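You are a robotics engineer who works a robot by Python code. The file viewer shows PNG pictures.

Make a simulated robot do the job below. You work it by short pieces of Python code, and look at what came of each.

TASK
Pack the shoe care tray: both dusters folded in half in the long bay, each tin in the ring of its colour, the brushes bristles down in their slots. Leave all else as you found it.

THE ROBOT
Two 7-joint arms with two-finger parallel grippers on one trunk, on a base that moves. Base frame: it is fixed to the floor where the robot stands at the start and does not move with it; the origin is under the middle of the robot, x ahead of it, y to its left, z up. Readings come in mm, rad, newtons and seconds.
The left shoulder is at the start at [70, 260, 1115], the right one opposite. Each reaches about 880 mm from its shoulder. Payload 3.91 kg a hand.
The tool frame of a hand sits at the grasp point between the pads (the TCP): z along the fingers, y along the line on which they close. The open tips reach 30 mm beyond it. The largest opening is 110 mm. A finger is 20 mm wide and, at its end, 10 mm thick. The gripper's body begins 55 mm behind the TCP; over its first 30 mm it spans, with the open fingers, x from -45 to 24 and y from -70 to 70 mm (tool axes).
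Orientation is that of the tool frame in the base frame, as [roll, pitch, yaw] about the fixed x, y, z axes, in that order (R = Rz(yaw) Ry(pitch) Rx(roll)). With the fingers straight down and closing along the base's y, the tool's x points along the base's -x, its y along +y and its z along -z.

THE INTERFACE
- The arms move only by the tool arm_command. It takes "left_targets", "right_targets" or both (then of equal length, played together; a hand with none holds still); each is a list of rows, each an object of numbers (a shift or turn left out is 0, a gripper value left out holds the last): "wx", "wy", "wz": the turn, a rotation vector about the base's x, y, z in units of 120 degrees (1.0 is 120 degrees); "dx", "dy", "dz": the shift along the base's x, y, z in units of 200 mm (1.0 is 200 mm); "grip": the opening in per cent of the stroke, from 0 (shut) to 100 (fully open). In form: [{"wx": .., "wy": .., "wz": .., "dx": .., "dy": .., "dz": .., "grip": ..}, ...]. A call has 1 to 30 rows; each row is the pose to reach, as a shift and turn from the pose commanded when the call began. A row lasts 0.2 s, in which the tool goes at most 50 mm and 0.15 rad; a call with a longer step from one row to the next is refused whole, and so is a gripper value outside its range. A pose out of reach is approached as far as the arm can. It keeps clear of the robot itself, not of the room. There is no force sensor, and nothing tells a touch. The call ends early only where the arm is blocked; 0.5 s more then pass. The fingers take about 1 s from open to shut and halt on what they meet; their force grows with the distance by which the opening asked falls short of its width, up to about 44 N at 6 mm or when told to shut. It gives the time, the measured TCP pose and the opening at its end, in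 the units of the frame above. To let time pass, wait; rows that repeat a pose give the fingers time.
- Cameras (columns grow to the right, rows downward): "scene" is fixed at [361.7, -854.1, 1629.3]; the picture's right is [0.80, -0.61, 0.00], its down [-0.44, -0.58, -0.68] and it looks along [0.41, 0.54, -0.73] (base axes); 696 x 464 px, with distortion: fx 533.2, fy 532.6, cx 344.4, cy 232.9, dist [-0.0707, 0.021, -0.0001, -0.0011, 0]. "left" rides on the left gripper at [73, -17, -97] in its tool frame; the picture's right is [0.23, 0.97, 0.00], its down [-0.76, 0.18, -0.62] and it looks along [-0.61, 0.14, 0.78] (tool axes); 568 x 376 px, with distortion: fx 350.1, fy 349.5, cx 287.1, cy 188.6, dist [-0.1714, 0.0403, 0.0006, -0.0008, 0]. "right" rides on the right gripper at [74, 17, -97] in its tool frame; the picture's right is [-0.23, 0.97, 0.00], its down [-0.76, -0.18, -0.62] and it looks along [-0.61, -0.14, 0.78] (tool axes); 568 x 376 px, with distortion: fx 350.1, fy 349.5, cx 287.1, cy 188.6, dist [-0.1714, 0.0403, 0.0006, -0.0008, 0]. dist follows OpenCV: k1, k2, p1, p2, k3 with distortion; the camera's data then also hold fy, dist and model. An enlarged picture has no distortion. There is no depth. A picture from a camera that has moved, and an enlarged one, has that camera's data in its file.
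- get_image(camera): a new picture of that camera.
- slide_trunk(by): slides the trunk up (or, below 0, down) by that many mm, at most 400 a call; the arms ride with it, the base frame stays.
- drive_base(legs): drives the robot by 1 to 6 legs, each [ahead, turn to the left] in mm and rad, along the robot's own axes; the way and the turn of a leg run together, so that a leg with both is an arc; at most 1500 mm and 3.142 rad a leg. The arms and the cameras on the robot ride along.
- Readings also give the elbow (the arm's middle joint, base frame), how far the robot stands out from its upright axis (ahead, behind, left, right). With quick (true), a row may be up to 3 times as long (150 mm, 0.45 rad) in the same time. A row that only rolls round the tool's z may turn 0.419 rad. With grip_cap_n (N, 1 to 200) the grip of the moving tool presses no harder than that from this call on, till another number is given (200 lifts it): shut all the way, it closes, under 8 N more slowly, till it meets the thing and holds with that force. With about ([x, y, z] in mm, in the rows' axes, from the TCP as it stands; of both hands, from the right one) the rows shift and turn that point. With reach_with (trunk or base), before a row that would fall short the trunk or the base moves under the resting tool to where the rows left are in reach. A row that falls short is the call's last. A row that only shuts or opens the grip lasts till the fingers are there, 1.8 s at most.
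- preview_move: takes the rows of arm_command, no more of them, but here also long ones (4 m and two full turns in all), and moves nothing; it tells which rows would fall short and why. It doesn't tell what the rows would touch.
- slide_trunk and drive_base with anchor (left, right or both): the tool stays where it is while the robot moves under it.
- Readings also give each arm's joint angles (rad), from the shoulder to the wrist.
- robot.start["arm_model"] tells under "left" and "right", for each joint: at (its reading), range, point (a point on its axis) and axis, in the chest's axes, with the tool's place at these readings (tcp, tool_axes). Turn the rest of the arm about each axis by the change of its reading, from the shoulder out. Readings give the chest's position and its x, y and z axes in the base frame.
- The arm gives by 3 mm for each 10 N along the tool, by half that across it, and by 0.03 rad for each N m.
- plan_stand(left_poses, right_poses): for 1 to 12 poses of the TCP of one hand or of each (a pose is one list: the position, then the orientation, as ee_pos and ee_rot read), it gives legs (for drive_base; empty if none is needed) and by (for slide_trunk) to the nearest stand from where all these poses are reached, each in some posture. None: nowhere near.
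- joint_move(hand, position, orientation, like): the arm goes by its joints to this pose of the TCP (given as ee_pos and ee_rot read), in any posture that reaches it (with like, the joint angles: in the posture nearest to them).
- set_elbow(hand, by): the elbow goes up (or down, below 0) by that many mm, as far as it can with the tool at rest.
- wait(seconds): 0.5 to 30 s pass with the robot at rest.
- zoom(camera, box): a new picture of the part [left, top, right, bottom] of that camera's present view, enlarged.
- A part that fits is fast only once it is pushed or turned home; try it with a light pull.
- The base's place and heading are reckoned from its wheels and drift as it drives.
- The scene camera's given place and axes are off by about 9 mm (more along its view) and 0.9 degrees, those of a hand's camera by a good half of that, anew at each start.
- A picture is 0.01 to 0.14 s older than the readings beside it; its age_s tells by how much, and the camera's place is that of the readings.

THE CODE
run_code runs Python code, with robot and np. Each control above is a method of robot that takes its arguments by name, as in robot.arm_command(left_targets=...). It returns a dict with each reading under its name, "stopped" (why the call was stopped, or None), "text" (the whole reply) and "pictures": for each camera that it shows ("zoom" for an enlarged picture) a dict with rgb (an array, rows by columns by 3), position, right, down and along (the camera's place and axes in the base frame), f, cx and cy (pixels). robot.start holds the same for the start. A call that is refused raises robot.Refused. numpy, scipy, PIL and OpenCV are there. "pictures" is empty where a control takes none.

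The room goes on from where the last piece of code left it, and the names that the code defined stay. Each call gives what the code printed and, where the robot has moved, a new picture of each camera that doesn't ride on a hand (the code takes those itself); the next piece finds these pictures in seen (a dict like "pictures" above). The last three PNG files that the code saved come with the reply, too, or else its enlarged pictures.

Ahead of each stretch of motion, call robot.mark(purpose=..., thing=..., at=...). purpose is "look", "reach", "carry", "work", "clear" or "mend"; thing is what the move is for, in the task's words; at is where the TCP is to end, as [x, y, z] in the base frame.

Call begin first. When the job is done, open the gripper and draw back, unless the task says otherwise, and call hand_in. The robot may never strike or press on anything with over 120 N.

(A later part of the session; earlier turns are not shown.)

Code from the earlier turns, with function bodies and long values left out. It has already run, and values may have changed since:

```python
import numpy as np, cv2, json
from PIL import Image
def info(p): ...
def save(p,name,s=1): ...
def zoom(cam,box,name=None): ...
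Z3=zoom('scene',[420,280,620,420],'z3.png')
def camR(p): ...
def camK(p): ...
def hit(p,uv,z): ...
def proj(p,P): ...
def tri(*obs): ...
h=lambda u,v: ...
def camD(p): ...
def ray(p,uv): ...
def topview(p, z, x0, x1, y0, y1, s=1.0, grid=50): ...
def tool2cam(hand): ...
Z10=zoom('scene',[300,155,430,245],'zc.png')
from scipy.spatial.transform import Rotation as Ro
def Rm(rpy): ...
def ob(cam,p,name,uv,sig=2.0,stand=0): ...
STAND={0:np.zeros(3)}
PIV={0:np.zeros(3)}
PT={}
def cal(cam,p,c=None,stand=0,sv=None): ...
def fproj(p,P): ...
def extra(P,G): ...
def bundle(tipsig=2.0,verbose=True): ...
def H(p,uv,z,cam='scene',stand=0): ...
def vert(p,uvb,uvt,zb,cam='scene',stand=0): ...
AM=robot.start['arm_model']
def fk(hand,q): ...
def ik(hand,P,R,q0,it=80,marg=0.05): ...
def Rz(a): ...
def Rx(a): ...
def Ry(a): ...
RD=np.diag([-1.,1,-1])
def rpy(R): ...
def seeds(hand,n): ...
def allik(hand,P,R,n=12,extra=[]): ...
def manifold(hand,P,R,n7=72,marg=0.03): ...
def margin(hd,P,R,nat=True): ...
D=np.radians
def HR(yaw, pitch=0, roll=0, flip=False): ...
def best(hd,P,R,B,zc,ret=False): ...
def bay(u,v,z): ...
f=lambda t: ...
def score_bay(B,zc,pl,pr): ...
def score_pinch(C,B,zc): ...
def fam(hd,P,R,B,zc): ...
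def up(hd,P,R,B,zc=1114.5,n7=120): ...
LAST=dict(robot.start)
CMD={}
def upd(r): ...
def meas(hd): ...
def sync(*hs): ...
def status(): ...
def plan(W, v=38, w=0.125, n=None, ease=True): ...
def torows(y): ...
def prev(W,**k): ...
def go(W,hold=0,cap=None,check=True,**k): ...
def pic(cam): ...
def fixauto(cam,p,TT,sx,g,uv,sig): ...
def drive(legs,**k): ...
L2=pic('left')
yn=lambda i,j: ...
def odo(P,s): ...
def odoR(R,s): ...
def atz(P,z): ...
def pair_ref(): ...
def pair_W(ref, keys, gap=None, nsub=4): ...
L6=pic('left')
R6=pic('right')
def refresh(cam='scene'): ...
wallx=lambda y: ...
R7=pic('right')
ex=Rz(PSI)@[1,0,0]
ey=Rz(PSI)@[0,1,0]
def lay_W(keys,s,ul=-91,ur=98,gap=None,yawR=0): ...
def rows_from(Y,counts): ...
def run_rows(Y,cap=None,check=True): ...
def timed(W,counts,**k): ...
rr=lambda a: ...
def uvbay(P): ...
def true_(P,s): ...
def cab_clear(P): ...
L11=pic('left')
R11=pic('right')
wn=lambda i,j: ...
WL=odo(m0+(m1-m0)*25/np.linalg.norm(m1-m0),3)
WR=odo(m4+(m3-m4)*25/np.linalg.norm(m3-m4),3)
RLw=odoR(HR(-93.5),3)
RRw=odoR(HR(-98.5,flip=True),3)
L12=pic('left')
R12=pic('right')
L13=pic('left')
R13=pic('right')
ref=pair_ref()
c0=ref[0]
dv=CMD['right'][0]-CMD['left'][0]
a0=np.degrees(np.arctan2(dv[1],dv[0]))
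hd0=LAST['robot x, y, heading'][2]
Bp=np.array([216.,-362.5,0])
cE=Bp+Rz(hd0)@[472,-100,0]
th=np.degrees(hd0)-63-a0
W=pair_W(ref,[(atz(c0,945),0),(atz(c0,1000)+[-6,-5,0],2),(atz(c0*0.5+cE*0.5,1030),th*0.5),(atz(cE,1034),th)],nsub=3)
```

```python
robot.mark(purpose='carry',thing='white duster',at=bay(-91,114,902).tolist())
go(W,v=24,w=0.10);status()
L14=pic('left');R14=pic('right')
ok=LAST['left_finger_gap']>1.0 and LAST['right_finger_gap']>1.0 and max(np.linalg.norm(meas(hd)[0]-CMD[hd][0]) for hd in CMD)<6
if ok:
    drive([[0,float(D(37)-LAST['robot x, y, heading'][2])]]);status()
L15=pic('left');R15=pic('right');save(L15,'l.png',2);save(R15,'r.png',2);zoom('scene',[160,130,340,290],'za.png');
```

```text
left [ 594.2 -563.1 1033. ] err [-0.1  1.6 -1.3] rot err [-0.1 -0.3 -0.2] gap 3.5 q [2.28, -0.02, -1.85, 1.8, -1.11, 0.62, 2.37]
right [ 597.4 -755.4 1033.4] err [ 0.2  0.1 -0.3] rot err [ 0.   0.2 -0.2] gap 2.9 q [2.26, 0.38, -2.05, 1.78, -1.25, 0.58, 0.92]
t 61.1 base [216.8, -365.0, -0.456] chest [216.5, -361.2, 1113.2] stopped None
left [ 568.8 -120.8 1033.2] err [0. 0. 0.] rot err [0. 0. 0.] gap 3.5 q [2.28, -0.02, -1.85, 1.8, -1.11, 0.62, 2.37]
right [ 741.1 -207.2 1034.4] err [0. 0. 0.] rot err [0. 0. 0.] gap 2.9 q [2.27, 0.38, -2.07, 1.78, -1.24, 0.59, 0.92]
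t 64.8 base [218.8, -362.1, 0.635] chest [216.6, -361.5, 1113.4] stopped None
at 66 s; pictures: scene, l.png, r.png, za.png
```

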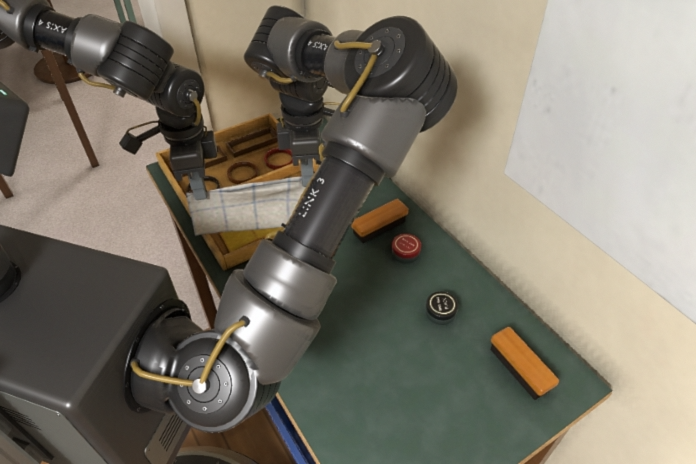

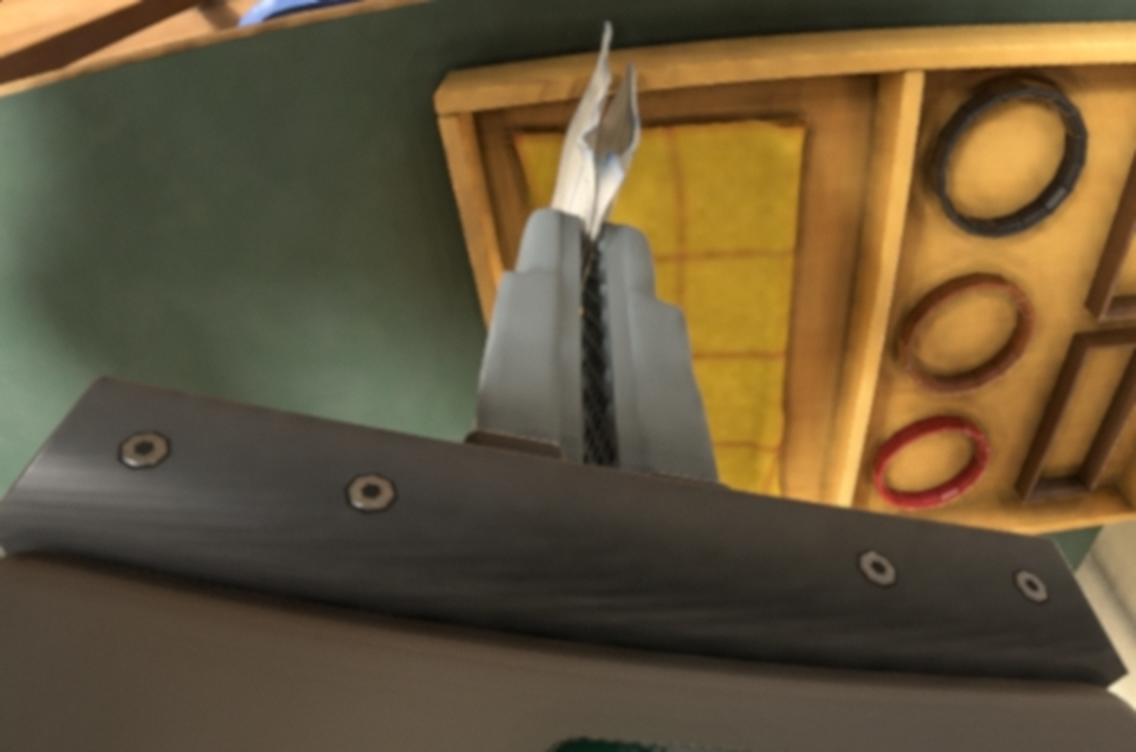

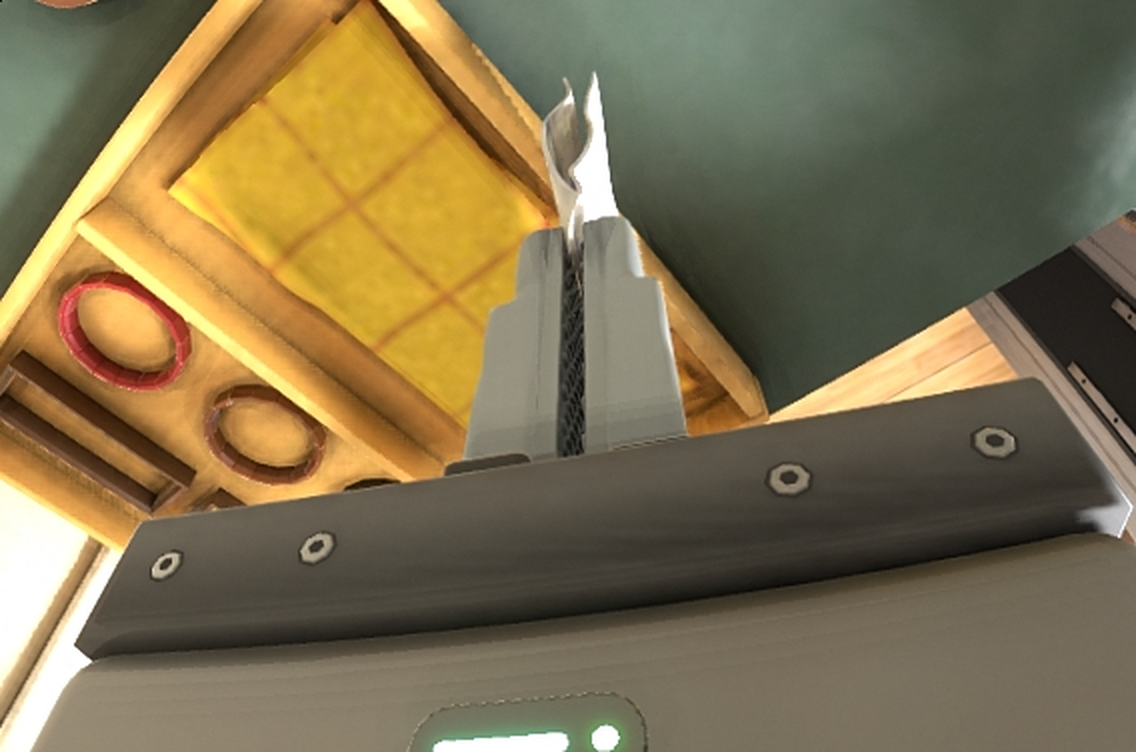

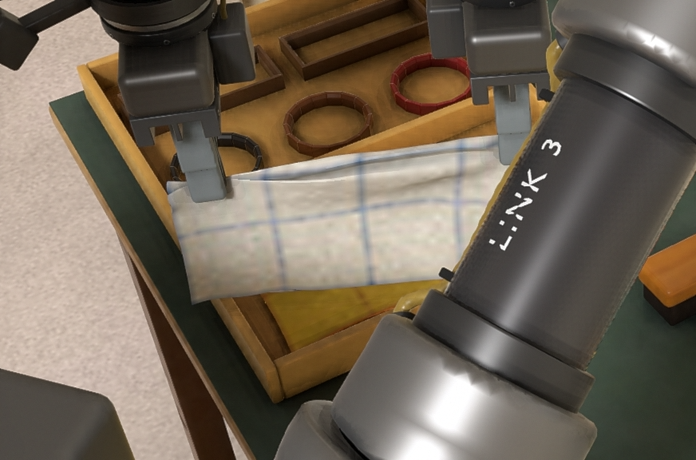

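```python
zoom('scene',[185,160,301,240],'za.png');zoom('left',[230,0,370,150],'zb.png');zoom('right',[220,20,360,160],'zc.png')
STAND[4]=STAND[2].copy();PIV[4]=np.array([216.,-361,0])
for n,uv in {'tNRi':(472,112),'ringK':(1011,161),'ringB':(966,335),'ringR':(932,464),'s1FR':(1098,321),'s2NR':(1078,336),'s2FR':(1022,499),'divN':(914,71)}.items(): ob('left',L15,n,h(*uv),1.5,4)
for n,uv in {'ringR':(122,333),'ringB':(264,436),'s2NR':(196,473),'s2FR':(22,351),'s2NL':(155,514)}.items(): ob('right',R15,n,h(*uv),1.5,4)
bundle(verbose=False)
```

```text
cost 92.0 n 520 tip [32.5  9.8] {'ringtop': (np.float64(861.3), np.float64(2.4)), 'slottop': (np.float64(865.1), np.float64(2.4)), 'table': (np.float64(846.1), np.float64(2.2)), 'tintop': (np.float64(872.2), np.float64(2.7)), 'traytop': (np.float64(879.9), np.float64(2.4))}
scene [ -2.  -17.9   6. ] [0.23, -1.26, -0.4]
left [-3.3  3.1 -2.1] [-0.21, 0.05, -0.31]
right [ 0.   3.9 -6.5] [0.15, -0.27, -0.48]
stand 1 [0.5 0.2] -0.57
stand 2 [-4.9  2.7] -0.37
stand 3 [ 0.1 -1.8] -0.4
stand 4 [-0.5 -3.7] 0.13
  big right yNR [ 4.5 -0.1]
  big scene s2NR [0.7 9.1]
  big left tNRt [ 0.8 -4.1]
  big left s1NR [3.1 0.1]
  big right s1FR [-5.5  2.3]
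  big right s1NR [ 0.1 -3.6]
  big left tNRi [-4.7 -0.4]
  big right s2FR [-3.1  2.1]
at 66 s; pictures: za.png, zb.png, zc.png
```

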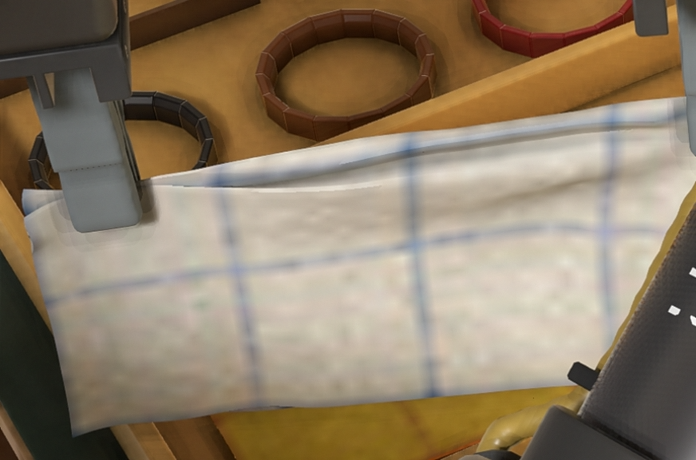

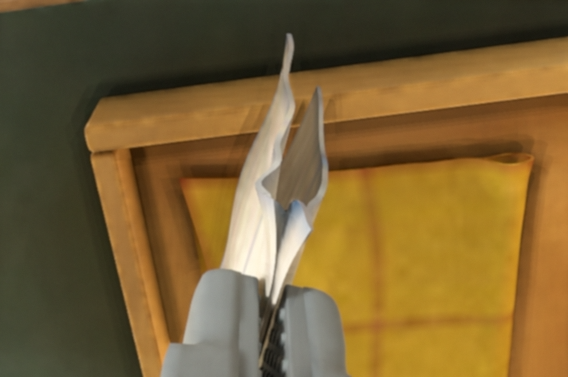

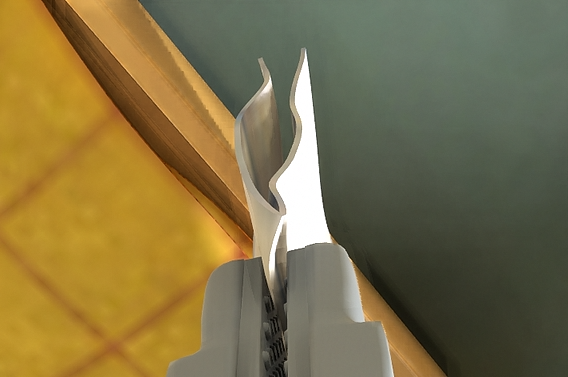

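```python
sync()
print([np.degrees(Ro.from_matrix(CMD[hd][1]@RD).as_euler('xyz')) for hd in CMD])
W=lay_W([(-24,136,0,-8),(-30,116,0),(-5,110,0),(24,104,0),(54,85,0),(78,60,-1),(98,35,-2),(114,17,-2)],4,ul=-93,ur=97.5,yawR=-2)
robot.mark(purpose='carry',thing='white duster',at=W['left'][-1][0].tolist())
go(W,v=16,w=0.09);status()
L16=pic('left');R16=pic('right');save(L16,'l.png',2);save(R16,'r.png',2);zoom('scene',[170,140,370,290],'za.png');
```

```text
[array([  0.4,  -0.1, -24.6]), array([  0.3,  -0.2, 150.1])]
left [625.  -53.  901.3] err [ 1.8  1.5 -1.2] rot err [0.1 0.2 0.2] gap 3.5 q [1.98, -0.03, -2.05, 1.58, -1.05, 0.43, 2.48]
right [813.5 -69.1 901.3] err [ 0.3 -0.6 -1.2] rot err [ 0.  -0.1 -0. ] gap 2.9 q [1.9, -0.06, -2.35, 0.95, -1.11, 0.72, 0.21]
t 70.3 base [218.8, -362.1, 0.633] chest [216.5, -361.3, 1112.8] stopped None
at 70 s; pictures: scene, l.png, r.png, za.png
```

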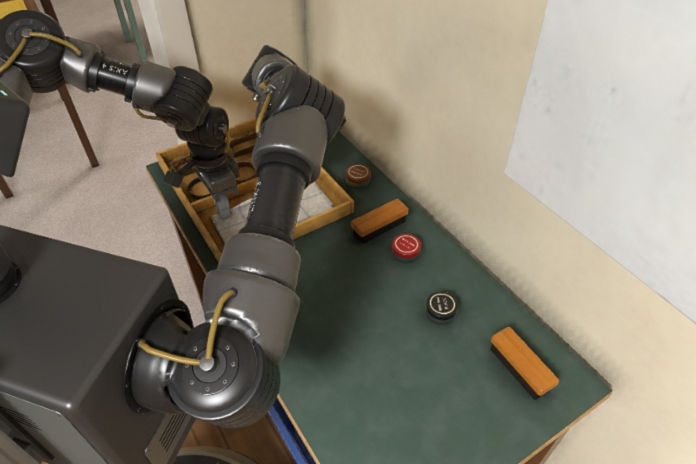

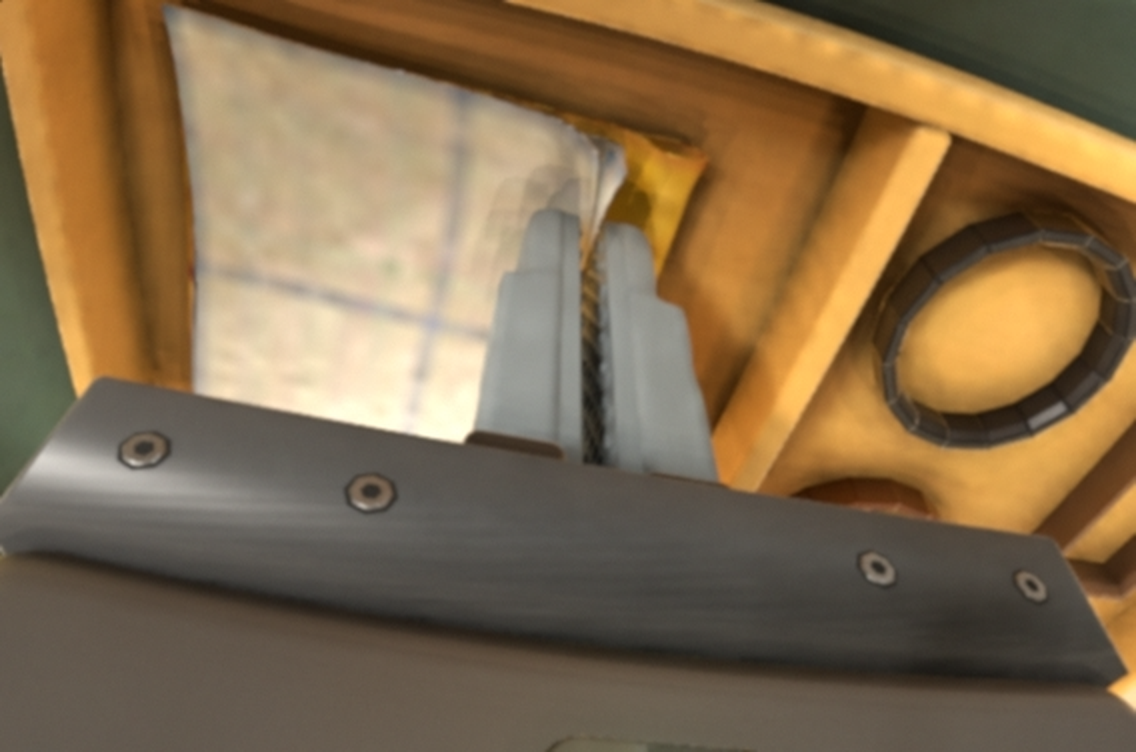

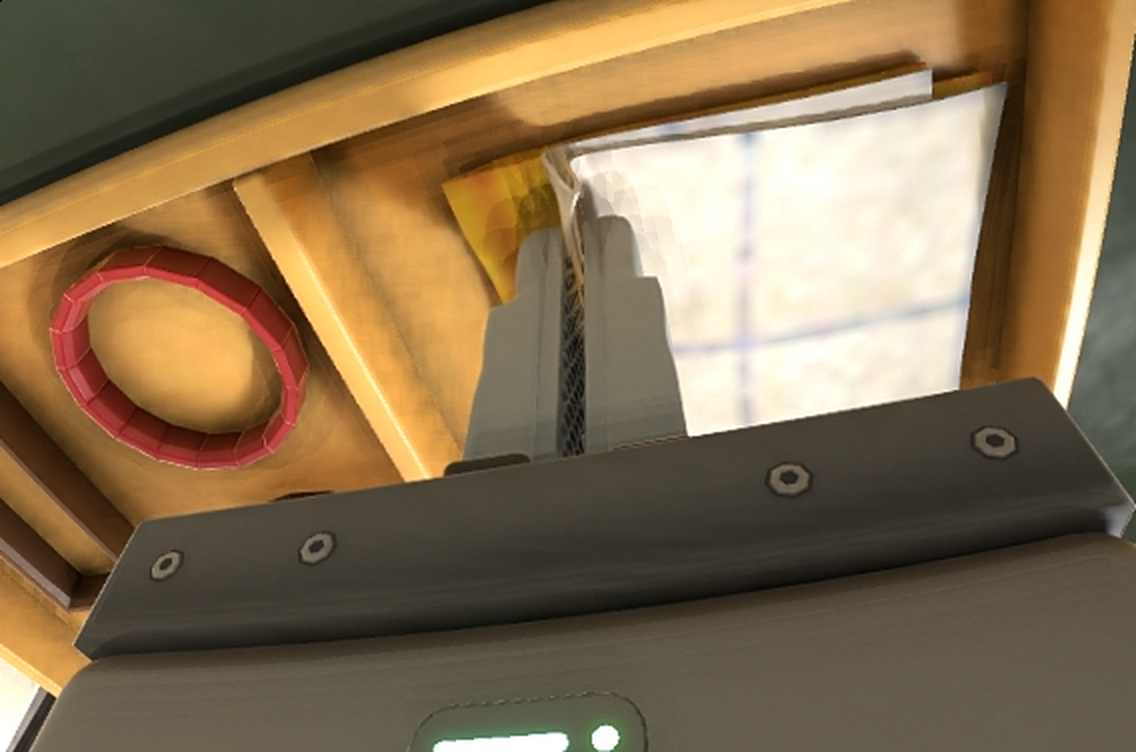

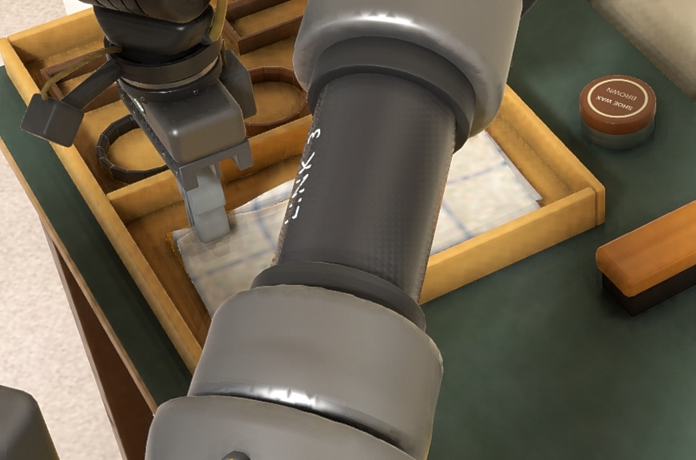

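```python
sync()
robot.mark(purpose='clear',thing='white duster',at=(CMD['left'][0]+[0,-15,110]).tolist())
eyo=odoR(np.eye(3),4)@ey;exo=odoR(np.eye(3),4)@ex
W={hd:[(CMD[hd][0]+eyo*4+[0,0,-1],rr(1)@CMD[hd][1],11),(CMD[hd][0]+eyo*9+[0,0,-1],rr(3)@CMD[hd][1],30),(CMD[hd][0]+eyo*10+[0,0,4],rr(5)@CMD[hd][1],32),(CMD[hd][0]+eyo*12+[0,0,32],rr(7)@CMD[hd][1],34),(CMD[hd][0]-eyo*15+[0,0,105],rr(4)@CMD[hd][1],70)] for hd in CMD}
timed(W,[1,2,2,2,4]);status()
L17=pic('left');R17=pic('right');save(L17,'l.png',2);save(R17,'r.png',2);zoom('scene',[190,170,306,270],'za.png');
```

```text
left [ 624.1  -68.3 1008.4] err [ 0.2 -0.3  2.1] rot err [-0.2 -0.4 -0.1] gap 70.3 q [2.19, -0.07, -1.97, 1.55, -1.17, 0.6, 2.48]
right [ 812.9  -82.4 1005.9] err [ 0.5  1.7 -0.4] rot err [-0.1 -0.  -0.2] gap 70.0 q [2.07, 0.03, -2.22, 1.03, -1.25, 0.74, 0.14]
t 73.0 base [218.8, -362.1, 0.633] chest [216.3, -361.5, 1113.5] stopped None
at 73 s; pictures: scene, l.png, r.png, za.png
```

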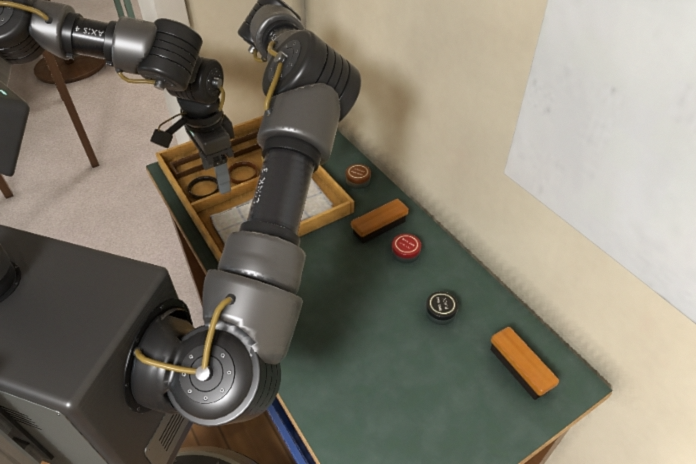

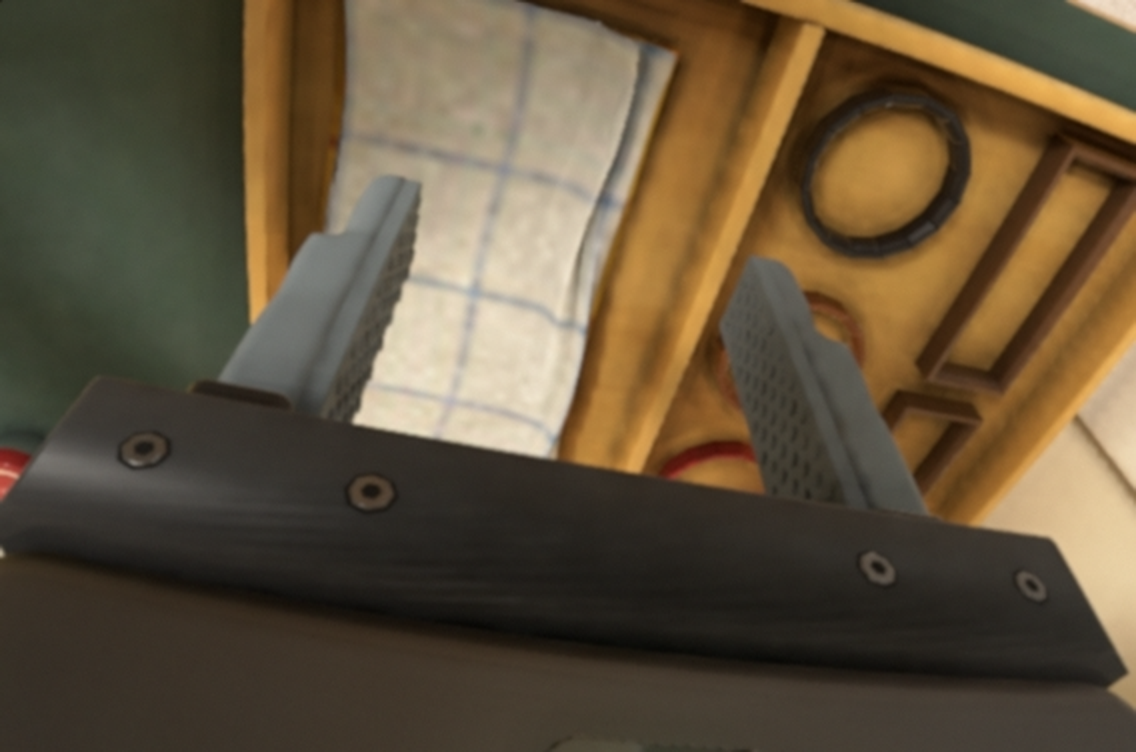

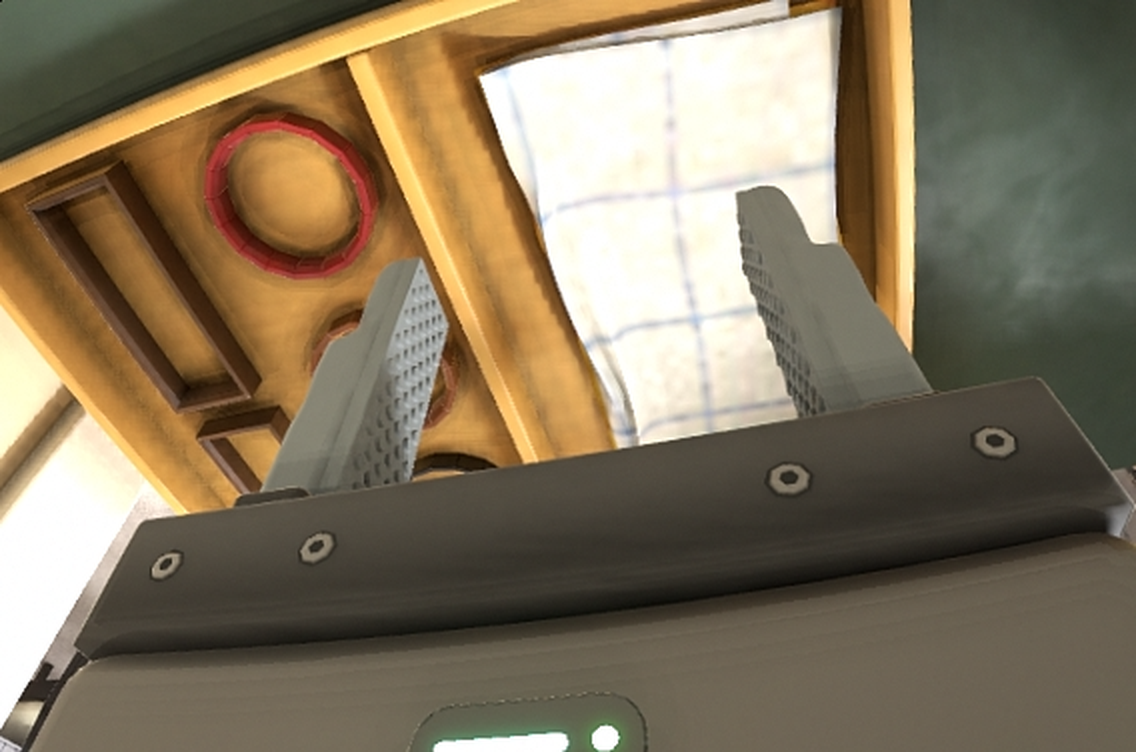

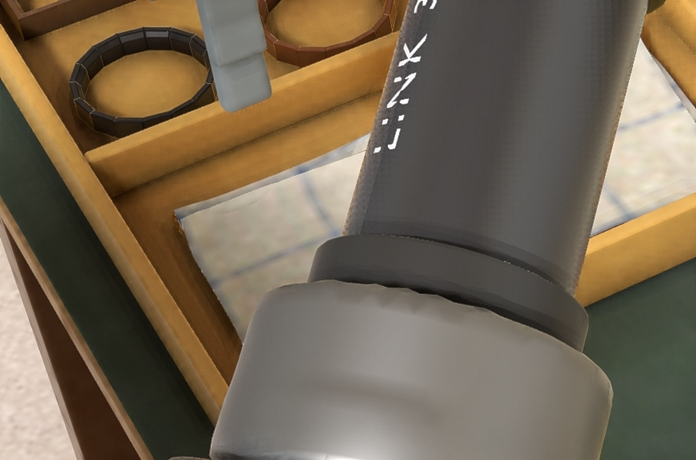

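```python
sync()
zoom('left',[250,0,370,130],'za.png')
print('far: upper',uvbay(H(R17,h(843,6),862,'right',4)),'lower',uvbay(H(R16,h(932,68),859,'right',4)),'fold',uvbay(H(R17,h(479,77),861,'right',4)))
print('near: upper',uvbay(H(L16,h(163,5),861,'left',4)),'fold',uvbay(H(L17,h(674,54),861,'left',4)),'pleat',uvbay(H(L17,h(641,44),864,'left',4)))
# tin size from the hand pictures: black tin in L11 (stand 3), R2 (stand 1)
print({n:PT[n] for n in ('tinK','tinR','tinB','ringK','ringB','ringR')})
def overlay(p,cam,s,curves,name,sc=2,crop=None):
    im=cv2.resize(np.ascontiguousarray(p['rgb']).astype(np.uint8),None,fx=sc,fy=sc,interpolation=cv2.INTER_CUBIC);c=cal(cam,p,stand=s)
    for P,col in curves:
        uv=(fproj(c,np.array(P,float))+0.5)*sc-0.5;cv2.polylines(im,[np.round(uv*16).astype(np.int32)],True,col,1,cv2.LINE_AA,4)
    if crop: im=im[crop[1]*sc:crop[3]*sc,crop[0]*sc:crop[2]*sc]
    Image.fromarray(im).save(name)
def circ(c,r,z): a=np.linspace(0,2*np.pi,48);return np.c_[c[0]+r*np.cos(a),c[1]+r*np.sin(a),np.full(48,z)]
overlay(R7,'right',1,[(circ(PT['tinR'],27.5,871),(0,255,255)),(circ(PT['tinR'],26.5,846.5),(0,255,0))],'zb.png',6,[80,55,190,155])
overlay(R17,'right',4,[(circ(PT['ringR'],31,861.5),(0,255,255)),(circ(PT['ringR'],35,861.5),(0,255,0))],'zc.png',6,[90,40,200,150])
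```

```text
far: upper [111.9  10.4] lower [118.5  25.9] fold [116.7 137.7]
near: upper [-122.4   15.1] fold [-115.7  129.6] pleat [-116.7  117.1]
{'tinK': array([ 825.2, -493.6,  872.2]), 'tinR': array([ 867. , -348.8,  872.3]), 'tinB': array([ 921.9, -120.9,  872.2]), 'ringK': array([629.4,  54.8, 861.3]), 'ringB': array([722.9,  48.2, 861.3]), 'ringR': array([816.7,  42. , 861.3])}
at 73 s; pictures: za.png, zb.png, zc.png
```

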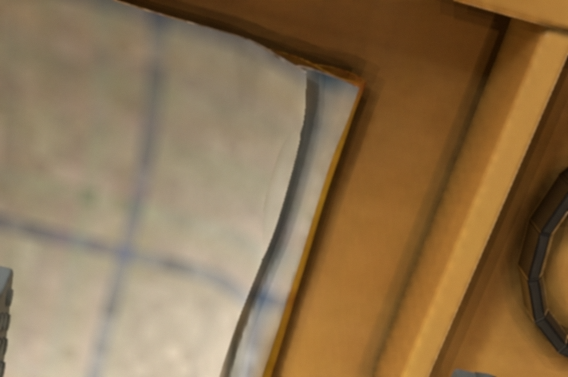

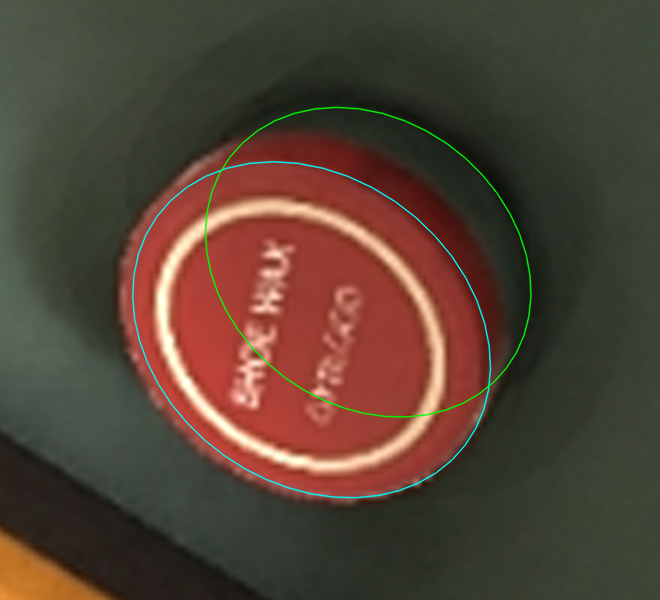

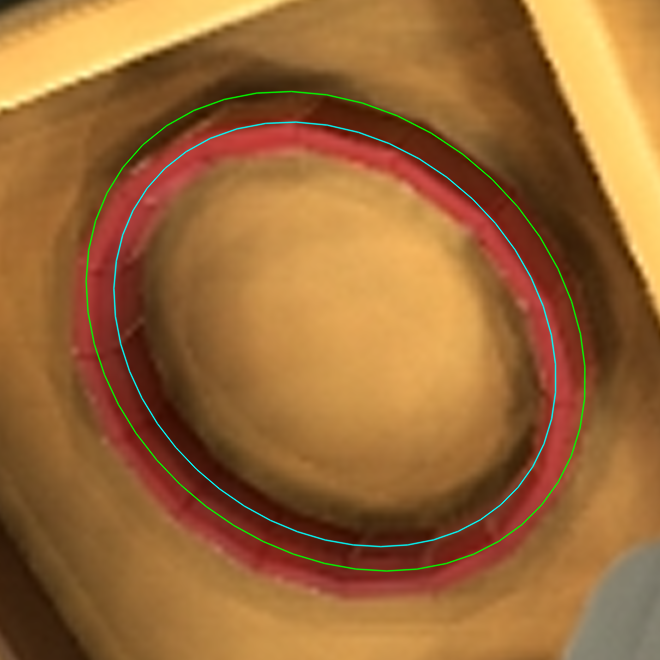

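```python
zt=846.3
print('br1 scene',[H(Z10,uv,zt) for uv in [(336,450),(287,402),(553,342)]])
print('br1 R7',[H(R7,h(*uv),zt,'right',1) for uv in [(128,235),(311,351)]],'R6',[H(R6,h(*uv),zt,'right',1) for uv in [(135,291),(306,396)]])
print('br1 L6',[H(L6,h(*uv),zt,'left',1) for uv in [(923,283),(990,266)]],'L2',[H(L2,h(*uv),zt,'left',1) for uv in [(905,95),(876,164)]])
print('br2 scene',[H(Z3,uv,zt) for uv in [(246,222),(394,388)]],'R11',[H(R11,h(*uv),zt,'right',3) for uv in [(196,259),(303,431),(140,277)]],'L11',[H(L11,h(*uv),zt,'left',3) for uv in [(927,339)]])
print({n:PT[n][:2] for n in PT if n[:2] in('s1','s2')})
print('slot2 inner',[H(R17,h(*uv),865.3,'right',4)[:2] for uv in [(35,210),(103,176),(250,393),(183,404)]],'outer',[H(R17,h(*uv),865.3,'right',4)[:2] for uv in [(24,204),(106,165),(256,398),(178,412)]])
def rect(c,yaw,l,w,z):
    Q=Rz(D(yaw));P=[np.array([c[0],c[1],z])+Q@[a*l/2,b*w/2,0] for a,b in [(1,1),(1,-1),(-1,-1),(-1,1),(1,1)]]
    return np.concatenate([np.linspace(p,q,8) for p,q in zip(P[:-1],P[1:])])
overlay(R7,'right',1,[(rect((874,-262),-2,110,32,846.3),(0,255,0)),(rect((874,-262),-2,120,40,880),(0,255,255))],'za.png',6,[20,105,170,230])
overlay(cal('scene',Z10,np.zeros(6)),'scene',0,[(rect((874,-262),-2,110,32,846.3),(0,255,0)),(rect((874,-262),-2,120,40,880),(0,255,255))],'zb.png',2,[240,200,600,460])
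overlay(R11,'right',3,[(rect((848,-651),-97,110,32,846.3),(0,255,0)),(rect((848,-651),-97,120,40,880),(0,255,255))],'zc.png',6,[35,120,170,260])
```

```text
br1 scene [array([ 815.4, -277.2,  846.3]), array([ 815.5, -245. ,  846.3]), array([ 922.4, -283. ,  846.3])]
br1 R7 [array([ 925.3, -280.9,  846.3]), array([ 815. , -276. ,  846.3])] R6 [array([ 924.4, -282.4,  846.3]), array([ 815.4, -277.6,  846.3])]
br1 L6 [array([ 819.2, -279.7,  846.3]), array([ 821.2, -243.7,  846.3])] L2 [array([ 818.4, -246.1,  846.3]), array([ 816.4, -278.9,  846.3])]
br2 scene [array([ 841.2, -599.9,  846.3]), array([ 830.5, -707.8,  846.3])] R11 [array([ 830.8, -707.1,  846.3]), array([ 843.1, -597.4,  846.3]), array([ 864.8, -710.3,  846.3])] L11 [array([ 842.9, -600.9,  846.3])]
{'s1FR': array([720.3, 115.4]), 's1FL': array([721.1, 164.5]), 's1NL': array([599.6, 173.4]), 's1NR': array([596.5, 124.7]), 's2FL': array([860.8, 153.2]), 's2FR': array([857. , 104.3]), 's2NL': array([739.4, 163.4]), 's2NR': array([734.9, 110.3])}
slot2 inner [array([855.5, 157.3]), array([855.1, 113.4]), array([734.6, 119. ]), array([739.5, 160.6])] outer [array([859.9, 160.5]), array([858.4, 108.6]), array([730.9, 117.9]), array([735.7, 167.3])]
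at 73 s; pictures: za.png, zb.png, zc.png
```

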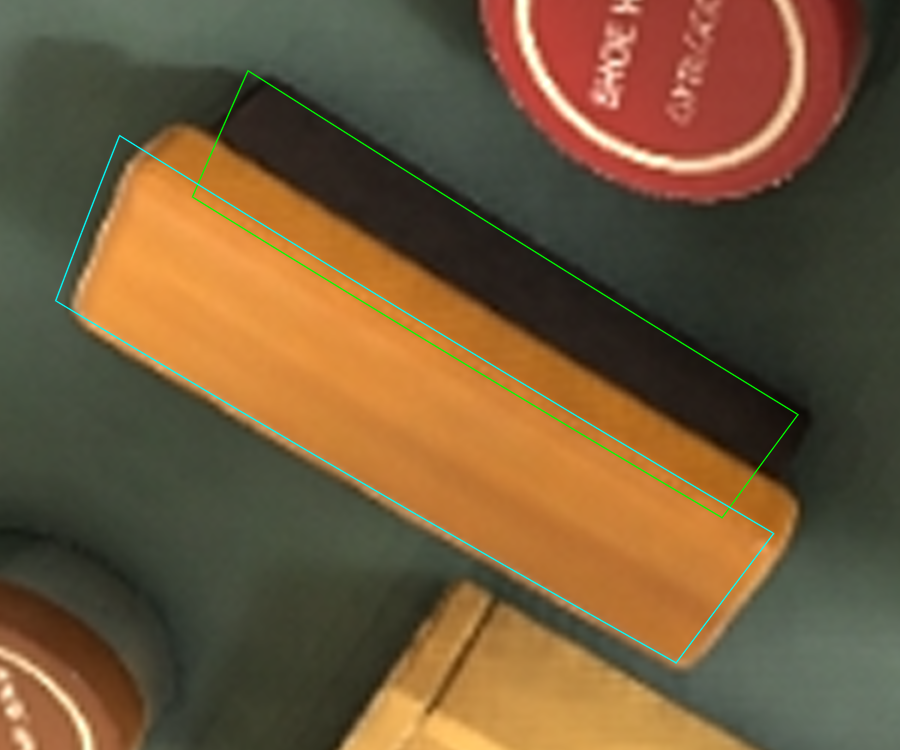

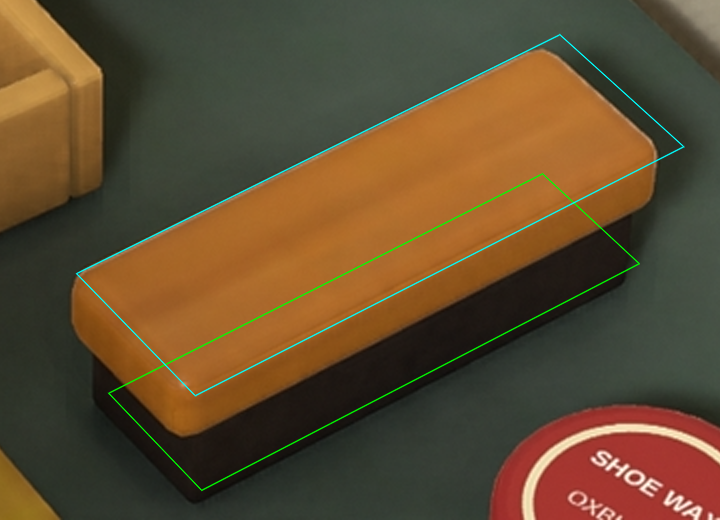

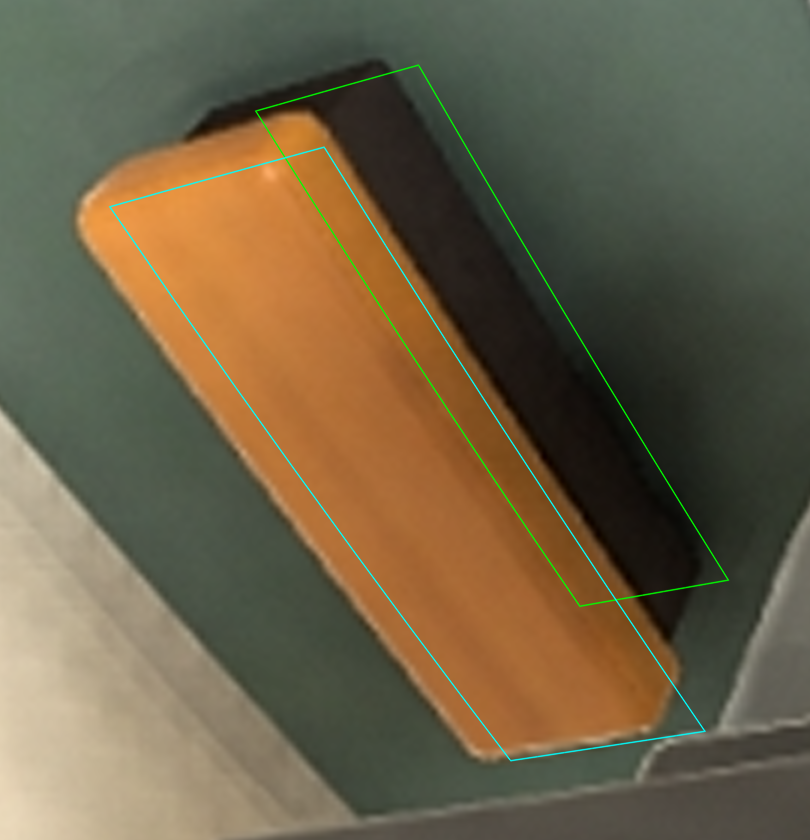

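```python
OBJ=dict(tinB=(921.9,-120.9),tinR=(867,-349.5),tinK=(825.2,-493.6),br1=(870.5,-263),br2=(853.3,-655),ringR=(816.7,42),ringB=(722.9,48.2),ringK=(629.4,54.8),slot2=(798,135.5),slot1=(659.5,144.5))
def upq(hd,P,R,B,zc=1114.):
    # only the branch with joint 7 on the present side of its limit
    Q=Rz(-D(B[2]));Pc=Q@(np.array(P,float)-[B[0],B[1],zc]);M=manifold(hd,Pc,Q@R,n7=120,marg=0.01)
    if len(M): M=M[(M[:,1]<1.57)&(M[:,0]>0.8)&(M[:,5]>-1.0)&(M[:,6]>-1.5)&(M[:,2]<0)]
    if not len(M): return -1,None
    lo,hi=np.array(AM[hd]['range']).T;lo=lo.copy();lo[3]=0.25
    m=np.minimum(M-lo,hi-M).min(1);i=m.argmax();return round(float(m[i]),2),M[i]
def chk(n,yaw,pitch,hdg,flip=False):
    out=[];cl=999
    for z in (888,960):
        m,q=upq('left',(*OBJ[n],z),HR(yaw,pitch,flip=flip),(216,-362,hdg));out.append(m)
        if q is not None:
            pts=fk('left',q)[2]@Rz(D(hdg)).T+[216,-362,1114];cl=min([cl]+[cab_clear(a+(b-a)*s) for a,b in ((pts[3],pts[4]),(pts[4],pts[5])) for s in np.linspace(0,1,6)])
    return (min(out),int(cl)) if cl<200 else min(out)
for flip in (False,True):
  print('flip',flip)
  for n,yaw,pitch in [('tinB',-8,15),('tinB',-8,28),('ringB',-8,15),('ringB',-8,28),('tinR',-40,12),('ringR',-10,12),('tinK',-60,18),('ringK',-10,18),('br1',-3,0),('br1',-3,12),('slot2',-4,0),('slot2',-4,12),('br2',-96,30),('slot1',-4,30)]:
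    print('  ',n,yaw,pitch,[(hdg,chk(n,yaw,pitch,hdg,flip)) for hdg in (0,-10,-20,-30,-40)])
```

```text
flip False
   tinB -8 15 [(0, 0.35), (-10, 0.33), (-20, 0.27), (-30, 0.14), (-40, -1)]
   tinB -8 28 [(0, 0.45), (-10, 0.43), (-20, 0.27), (-30, 0.14), (-40, -1)]
   ringB -8 15 [(0, 0.14), (-10, -1), (-20, -1), (-30, -1), (-40, -1)]
   ringB -8 28 [(0, 0.18), (-10, -1), (-20, -1), (-30, -1), (-40, -1)]
   tinR -40 12 [(0, 0.34), (-10, 0.42), (-20, 0.37), (-30, 0.33), (-40, 0.14)]
   ringR -10 12 [(0, 0.28), (-10, 0.16), (-20, -1), (-30, -1), (-40, -1)]
   tinK -60 18 [(0, (0.12, 112)), (-10, (0.4, 112)), (-20, (0.49, 112)), (-30, (0.46, 112)), (-40, (0.31, 112))]
   ringK -10 18 [(0, -1), (-10, -1), (-20, -1), (-30, -1), (-40, -1)]
   br1 -3 0 [(0, 0.24), (-10, 0.29), (-20, 0.21), (-30, 0.13), (-40, 0.01)]
   br1 -3 12 [(0, 0.31), (-10, 0.21), (-20, 0.11), (-30, 0.01), (-40, -1)]
   slot2 -4 0 [(0, 0.16), (-10, 0.02), (-20, -1), (-30, -1), (-40, -1)]
   slot2 -4 12 [(0, 0.22), (-10, 0.09), (-20, -1), (-30, -1), (-40, -1)]
   br2 -96 30 [(0, -1), (-10, -1), (-20, (0.28, 26)), (-30, (0.61, 10)), (-40, (0.58, 10))]
   slot1 -4 30 [(0, -1), (-10, -1), (-20, -1), (-30, -1), (-40, -1)]
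flip True
   tinB -8 15 [(0, 0.38), (-10, 0.33), (-20, 0.23), (-30, 0.04), (-40, -1)]
   tinB -8 28 [(0, 0.49), (-10, 0.39), (-20, 0.35), (-30, 0.06), (-40, -1)]
   ringB -8 15 [(0, 0.2), (-10, -1), (-20, -1), (-30, -1), (-40, -1)]
   ringB -8 28 [(0, 0.21), (-10, -1), (-20, -1), (-30, -1), (-40, -1)]
   tinR -40 12 [(0, 0.34), (-10, 0.41), (-20, 0.37), (-30, 0.27), (-40, 0.12)]
   ringR -10 12 [(0, 0.32), (-10, 0.18), (-20, -1), (-30, -1), (-40, -1)]
   tinK -60 18 [(0, (0.12, 112)), (-10, (0.4, 112)), (-20, (0.48, 112)), (-30, (0.4, 112)), (-40, (0.39, 112))]
   ringK -10 18 [(0, -1), (-10, -1), (-20, -1), (-30, -1), (-40, -1)]
   br1 -3 0 [(0, 0.26), (-10, 0.28), (-20, 0.25), (-30, 0.21), (-40, -1)]
   br1 -3 12 [(0, 0.36), (-10, 0.36), (-20, 0.25), (-30, 0.15), (-40, 0.06)]
   slot2 -4 0 [(0, 0.11), (-10, 0.06), (-20, -1), (-30, -1), (-40, -1)]
   slot2 -4 12 [(0, 0.25), (-10, 0.1), (-20, -1), (-30, -1), (-40, -1)]
   br2 -96 30 [(0, -1), (-10, -1), (-20, (0.28, 27)), (-30, (0.39, 15)), (-40, (0.44, 11))]
   slot1 -4 30 [(0, -1), (-10, -1), (-20, -1), (-30, -1), (-40, -1)]
at 73 s; pictures: none, as the robot has not moved
```

```python
def ev(n,yaw,pitch,hdg,zc,flip=False,z=888,full=False):
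    B=(216,-362,hdg);Q=Rz(-D(hdg));Pc=Q@(np.array([*OBJ[n],z],float)-[B[0],B[1],zc]);M=manifold('left',Pc,Q@HR(yaw,pitch,flip=flip),n7=72,marg=0.01)
    if len(M): M=M[(M[:,1]<1.57)&(M[:,2]<0.6)]
    if not len(M): return '   .   '
    lo,hi=np.array(AM['left']['range']).T;lo=lo.copy();lo[3]=0.25
    m=np.minimum(M-lo,hi-M)[:,:6].min(1);i=m.argmax();q=M[i]
    if full: return m[i],q
    s='%3d'%(100*m[i])+('u' if q[0]>1.25 else 'd')
    if n in('br2','tinK'):
        pts=fk('left',q)[2]@Rz(D(hdg)).T+[216,-362,zc];s+='%3d'%min(cab_clear(a+(b-a)*t) for a,b in ((pts[3],pts[4]),(pts[4],pts[5])) for t in np.linspace(0,1,6))
    else: s+='   '
    return s
for zc in (1114,1220,1330,1400):
    print('chest',zc,'headings 20,10,0,-10,-20,-30')
    for n,yaw,pitch in [('tinB',-8,20),('ringB',-8,20),('tinR',-30,10),('ringR',-10,10),('tinK',-50,10),('ringK',-10,10),('ringK',-10,0),('br1',-3,10),('slot2',-4,10),('br2',-96,20),('slot1',-4,20),('br2',-96,45),('slot1',-4,45)]:
        print('  %-6s %4d %3d'%(n,yaw,pitch),' |'.join(ev(n,yaw,pitch,hdg,zc) for hdg in (20,10,0,-10,-20,-30)))
```

```text
chest 1114 headings 20,10,0,-10,-20,-30
  tinB     -8  20  13u    | 45u    | 43u    | 39u    | 29u    |  8u   
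  ringB    -8  20  49u    | 40u    | 26u    |  6u    |   .    |   .   
  tinR    -30  10    .    |   .    | 30u    | 37u    | 33u    | 20u   
  ringR   -10  10  36u    | 38u    | 35u    | 25u    |   .    |   .   
  tinK    -50  10    .    |   .    |   .    | 28u110 | 39u112 | 41u107
  ringK   -10  10  39u    | 22u    |   .    |   .    |   .    |   .   
  ringK   -10   0  28u    | 10u    |  8u    |   .    |   .    |   .   
  br1      -3  10    .    | 15u    | 37u    | 35u    | 29u    | 24u   
  slot2    -4  10  33u    | 35u    | 26u    | 18u    |   .    |   .   
  br2     -96  20    .    |   .    |   .    |   .    | 11u 78 | 48u 50
  slot1    -4  20  35u    | 36u    |   .    |   .    |   .    |   .   
  br2     -96  45    .    |   .    |   .    | 10u143 | 47u122 | 79u123
  slot1    -4  45  52d    | 37u    | 28d    |   .    |   .    |   .   
chest 1220 headings 20,10,0,-10,-20,-30
  tinB     -8  20  10d    | 45u    | 53u    | 51u    | 43u    | 38u   
  ringB    -8  20  49u    | 48u    | 35u    | 35d    |   .    |   .   
  tinR    -30  10    .    |   .    | 30u    | 41u    | 42u    | 33u   
  ringR   -10  10  43u    | 43u    | 43u    | 35u    | 35u    |   .   
  tinK    -50  10    .    |   .    |   .    | 27u 98 | 42u102 | 46u 96
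  ringK   -10  10  46u    | 21u    | 10u    |   .    |   .    |   .   
  ringK   -10   0  40u    | 31u    | 17u    | 10u    |   .    |   .   
  br1      -3  10    .    | 15d    | 42u    | 37u    | 32u    | 35u   
  slot2    -4  10  41u    | 44u    | 43u    | 35u    | 21u    |   .   
  br2     -96  20    .    |   .    |   .    |   .    |  4d113 | 45u 42
  slot1    -4  20  54u    | 46u    | 48u    |   .    |   .    |   .   
  br2     -96  45    .    |   .    |   .    |   .    | 40u119 | 74u120
  slot1    -4  45  66d    | 52d    | 44d    |   .    |   .    |   .   
chest 1330 headings 20,10,0,-10,-20,-30
  tinB     -8  20    .    | 31d    | 64u    | 65u    | 65u    | 73d   
  ringB    -8  20  66u    | 66u    | 71d    | 64d    | 57d    |   .   
  tinR    -30  10    .    |   .    | 23d    | 50u    | 52u    | 50u   
  ringR   -10  10  38d    | 51u    | 52u    | 59u    | 64u    | 76d   
  tinK    -50  10    .    |   .    |   .    | 20d131 | 49u 95 | 53u 92
  ringK   -10  10  50u    | 51u    | 51d    | 45u    | 23d    |   .   
  ringK   -10   0  41u    | 44u    | 36u    | 43d    | 39d    |   .   
  br1      -3  10    .    | 13d    | 40u    | 45u    | 47u    | 46u   
  slot2    -4  10  43d    | 54d    | 54u    | 60u    | 65d    | 32d   
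  br2     -96  20    .    |   .    |   .    |   .    |   .    | 23d111
  slot1    -4  20  68u    | 72d    | 73d    | 64d    |   .    |   .   
  br2     -96  45    .    |   .    |   .    |   .    |   .    | 56u119
  slot1    -4  45  89d    | 77d    | 68d    | 62d    |  1d    | 22d   
chest 1400 headings 20,10,0,-10,-20,-30
  tinB     -8  20    .    |   .    | 47d    | 71d    | 78d    | 82d   
  ringB    -8  20  75d    | 77d    | 83d    | 81d    | 75d    | 55d   
  tinR    -30  10    .    |   .    | 15d    | 46d    | 60u    | 62d   
  ringR   -10  10   5d    | 53d    | 64d    | 70d    | 76d    | 86d   
  tinK    -50  10    .    |   .    |   .    | 15d131 | 45d 98 | 60u 93
  ringK   -10  10  62d    | 61d    | 65d    | 64d    | 58d    | 20d   
  ringK   -10   0  48u    | 46u    | 58d    | 62d    | 65d    | 24d   
  br1      -3  10    .    |   .    | 35d    | 54u    | 58u    | 60d   
  slot2    -4  10    .    | 53d    | 66d    | 74d    | 80d    |100d   
  br2     -96  20    .    |   .    |   .    |   .    |   .    |   .   
  slot1    -4  20  79d    | 80d    | 88d    | 83d    | 78d    |  5d   
  br2     -96  45    .    |   .    |   .    |   .    |   .    |   .   
  slot1    -4  45 109d    | 97d    | 88d    | 83d    | 65d    | 41d
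at 73 s; pictures: none, as the robot has not moved
```

```python
sync()
def base_now():
    b=LAST['robot x, y, heading'];c=LAST['chest position'];return np.array([c[0],c[1],0.]),b[2]
def from_chest(x,y,z):
    c,a=base_now();return atz(c+Rz(a)@[x,y,0],z)
c,a=base_now();ad=np.degrees(a)
W={'left':[(from_chest(560,130,1000),HR(ad-22,10),76)],'right':[(from_chest(430,-140,1010),HR(ad-85,flip=True),70)]}
print(W['left'][0][0],W['right'][0][0])
robot.mark(purpose='reach',thing='brown tin',at=[916,-120,893])
go(W);status()
drive([[0,float(D(3)-LAST['robot x, y, heading'][2])]]);status()
L18=pic('left');save(L18,'l.png',2)
```

```text
[ 590.9   74.6 1000. ] [ 645.8 -220.  1010. ]
left [590.5  72.6 999.7] err [-0.4 -2.  -0.3] rot err [-0.   0.3 -0.1] gap 75.5 q [2.17, 0.29, -2.04, 1.72, -1.11, 0.38, 2.61]
right [ 645.2 -219.4 1009.2] err [-0.6  0.6 -0.8] rot err [ 0.4 -0.1 -0. ] gap 70.0 q [2.23, 0.38, -1.88, 2.12, -1.2, 0.48, 1.66]
t 75.1 base [218.8, -362.1, 0.633] chest [216.1, -361.8, 1113.5] stopped None
left [ 767.2 -197.6  998.5] err [0. 0. 0.] rot err [0. 0. 0.] gap 75.5 q [2.16, 0.29, -2.04, 1.72, -1.11, 0.38, 2.61]
right [ 654.8 -475.3 1009.8] err [0. 0. 0.] rot err [0. 0. 0.] gap 70.0 q [2.23, 0.38, -1.88, 2.11, -1.2, 0.49, 1.65]
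t 77.2 base [218.7, -359.9, 0.059] chest [216.0, -361.2, 1113.5] stopped None
at 77 s; pictures: scene, l.png
```

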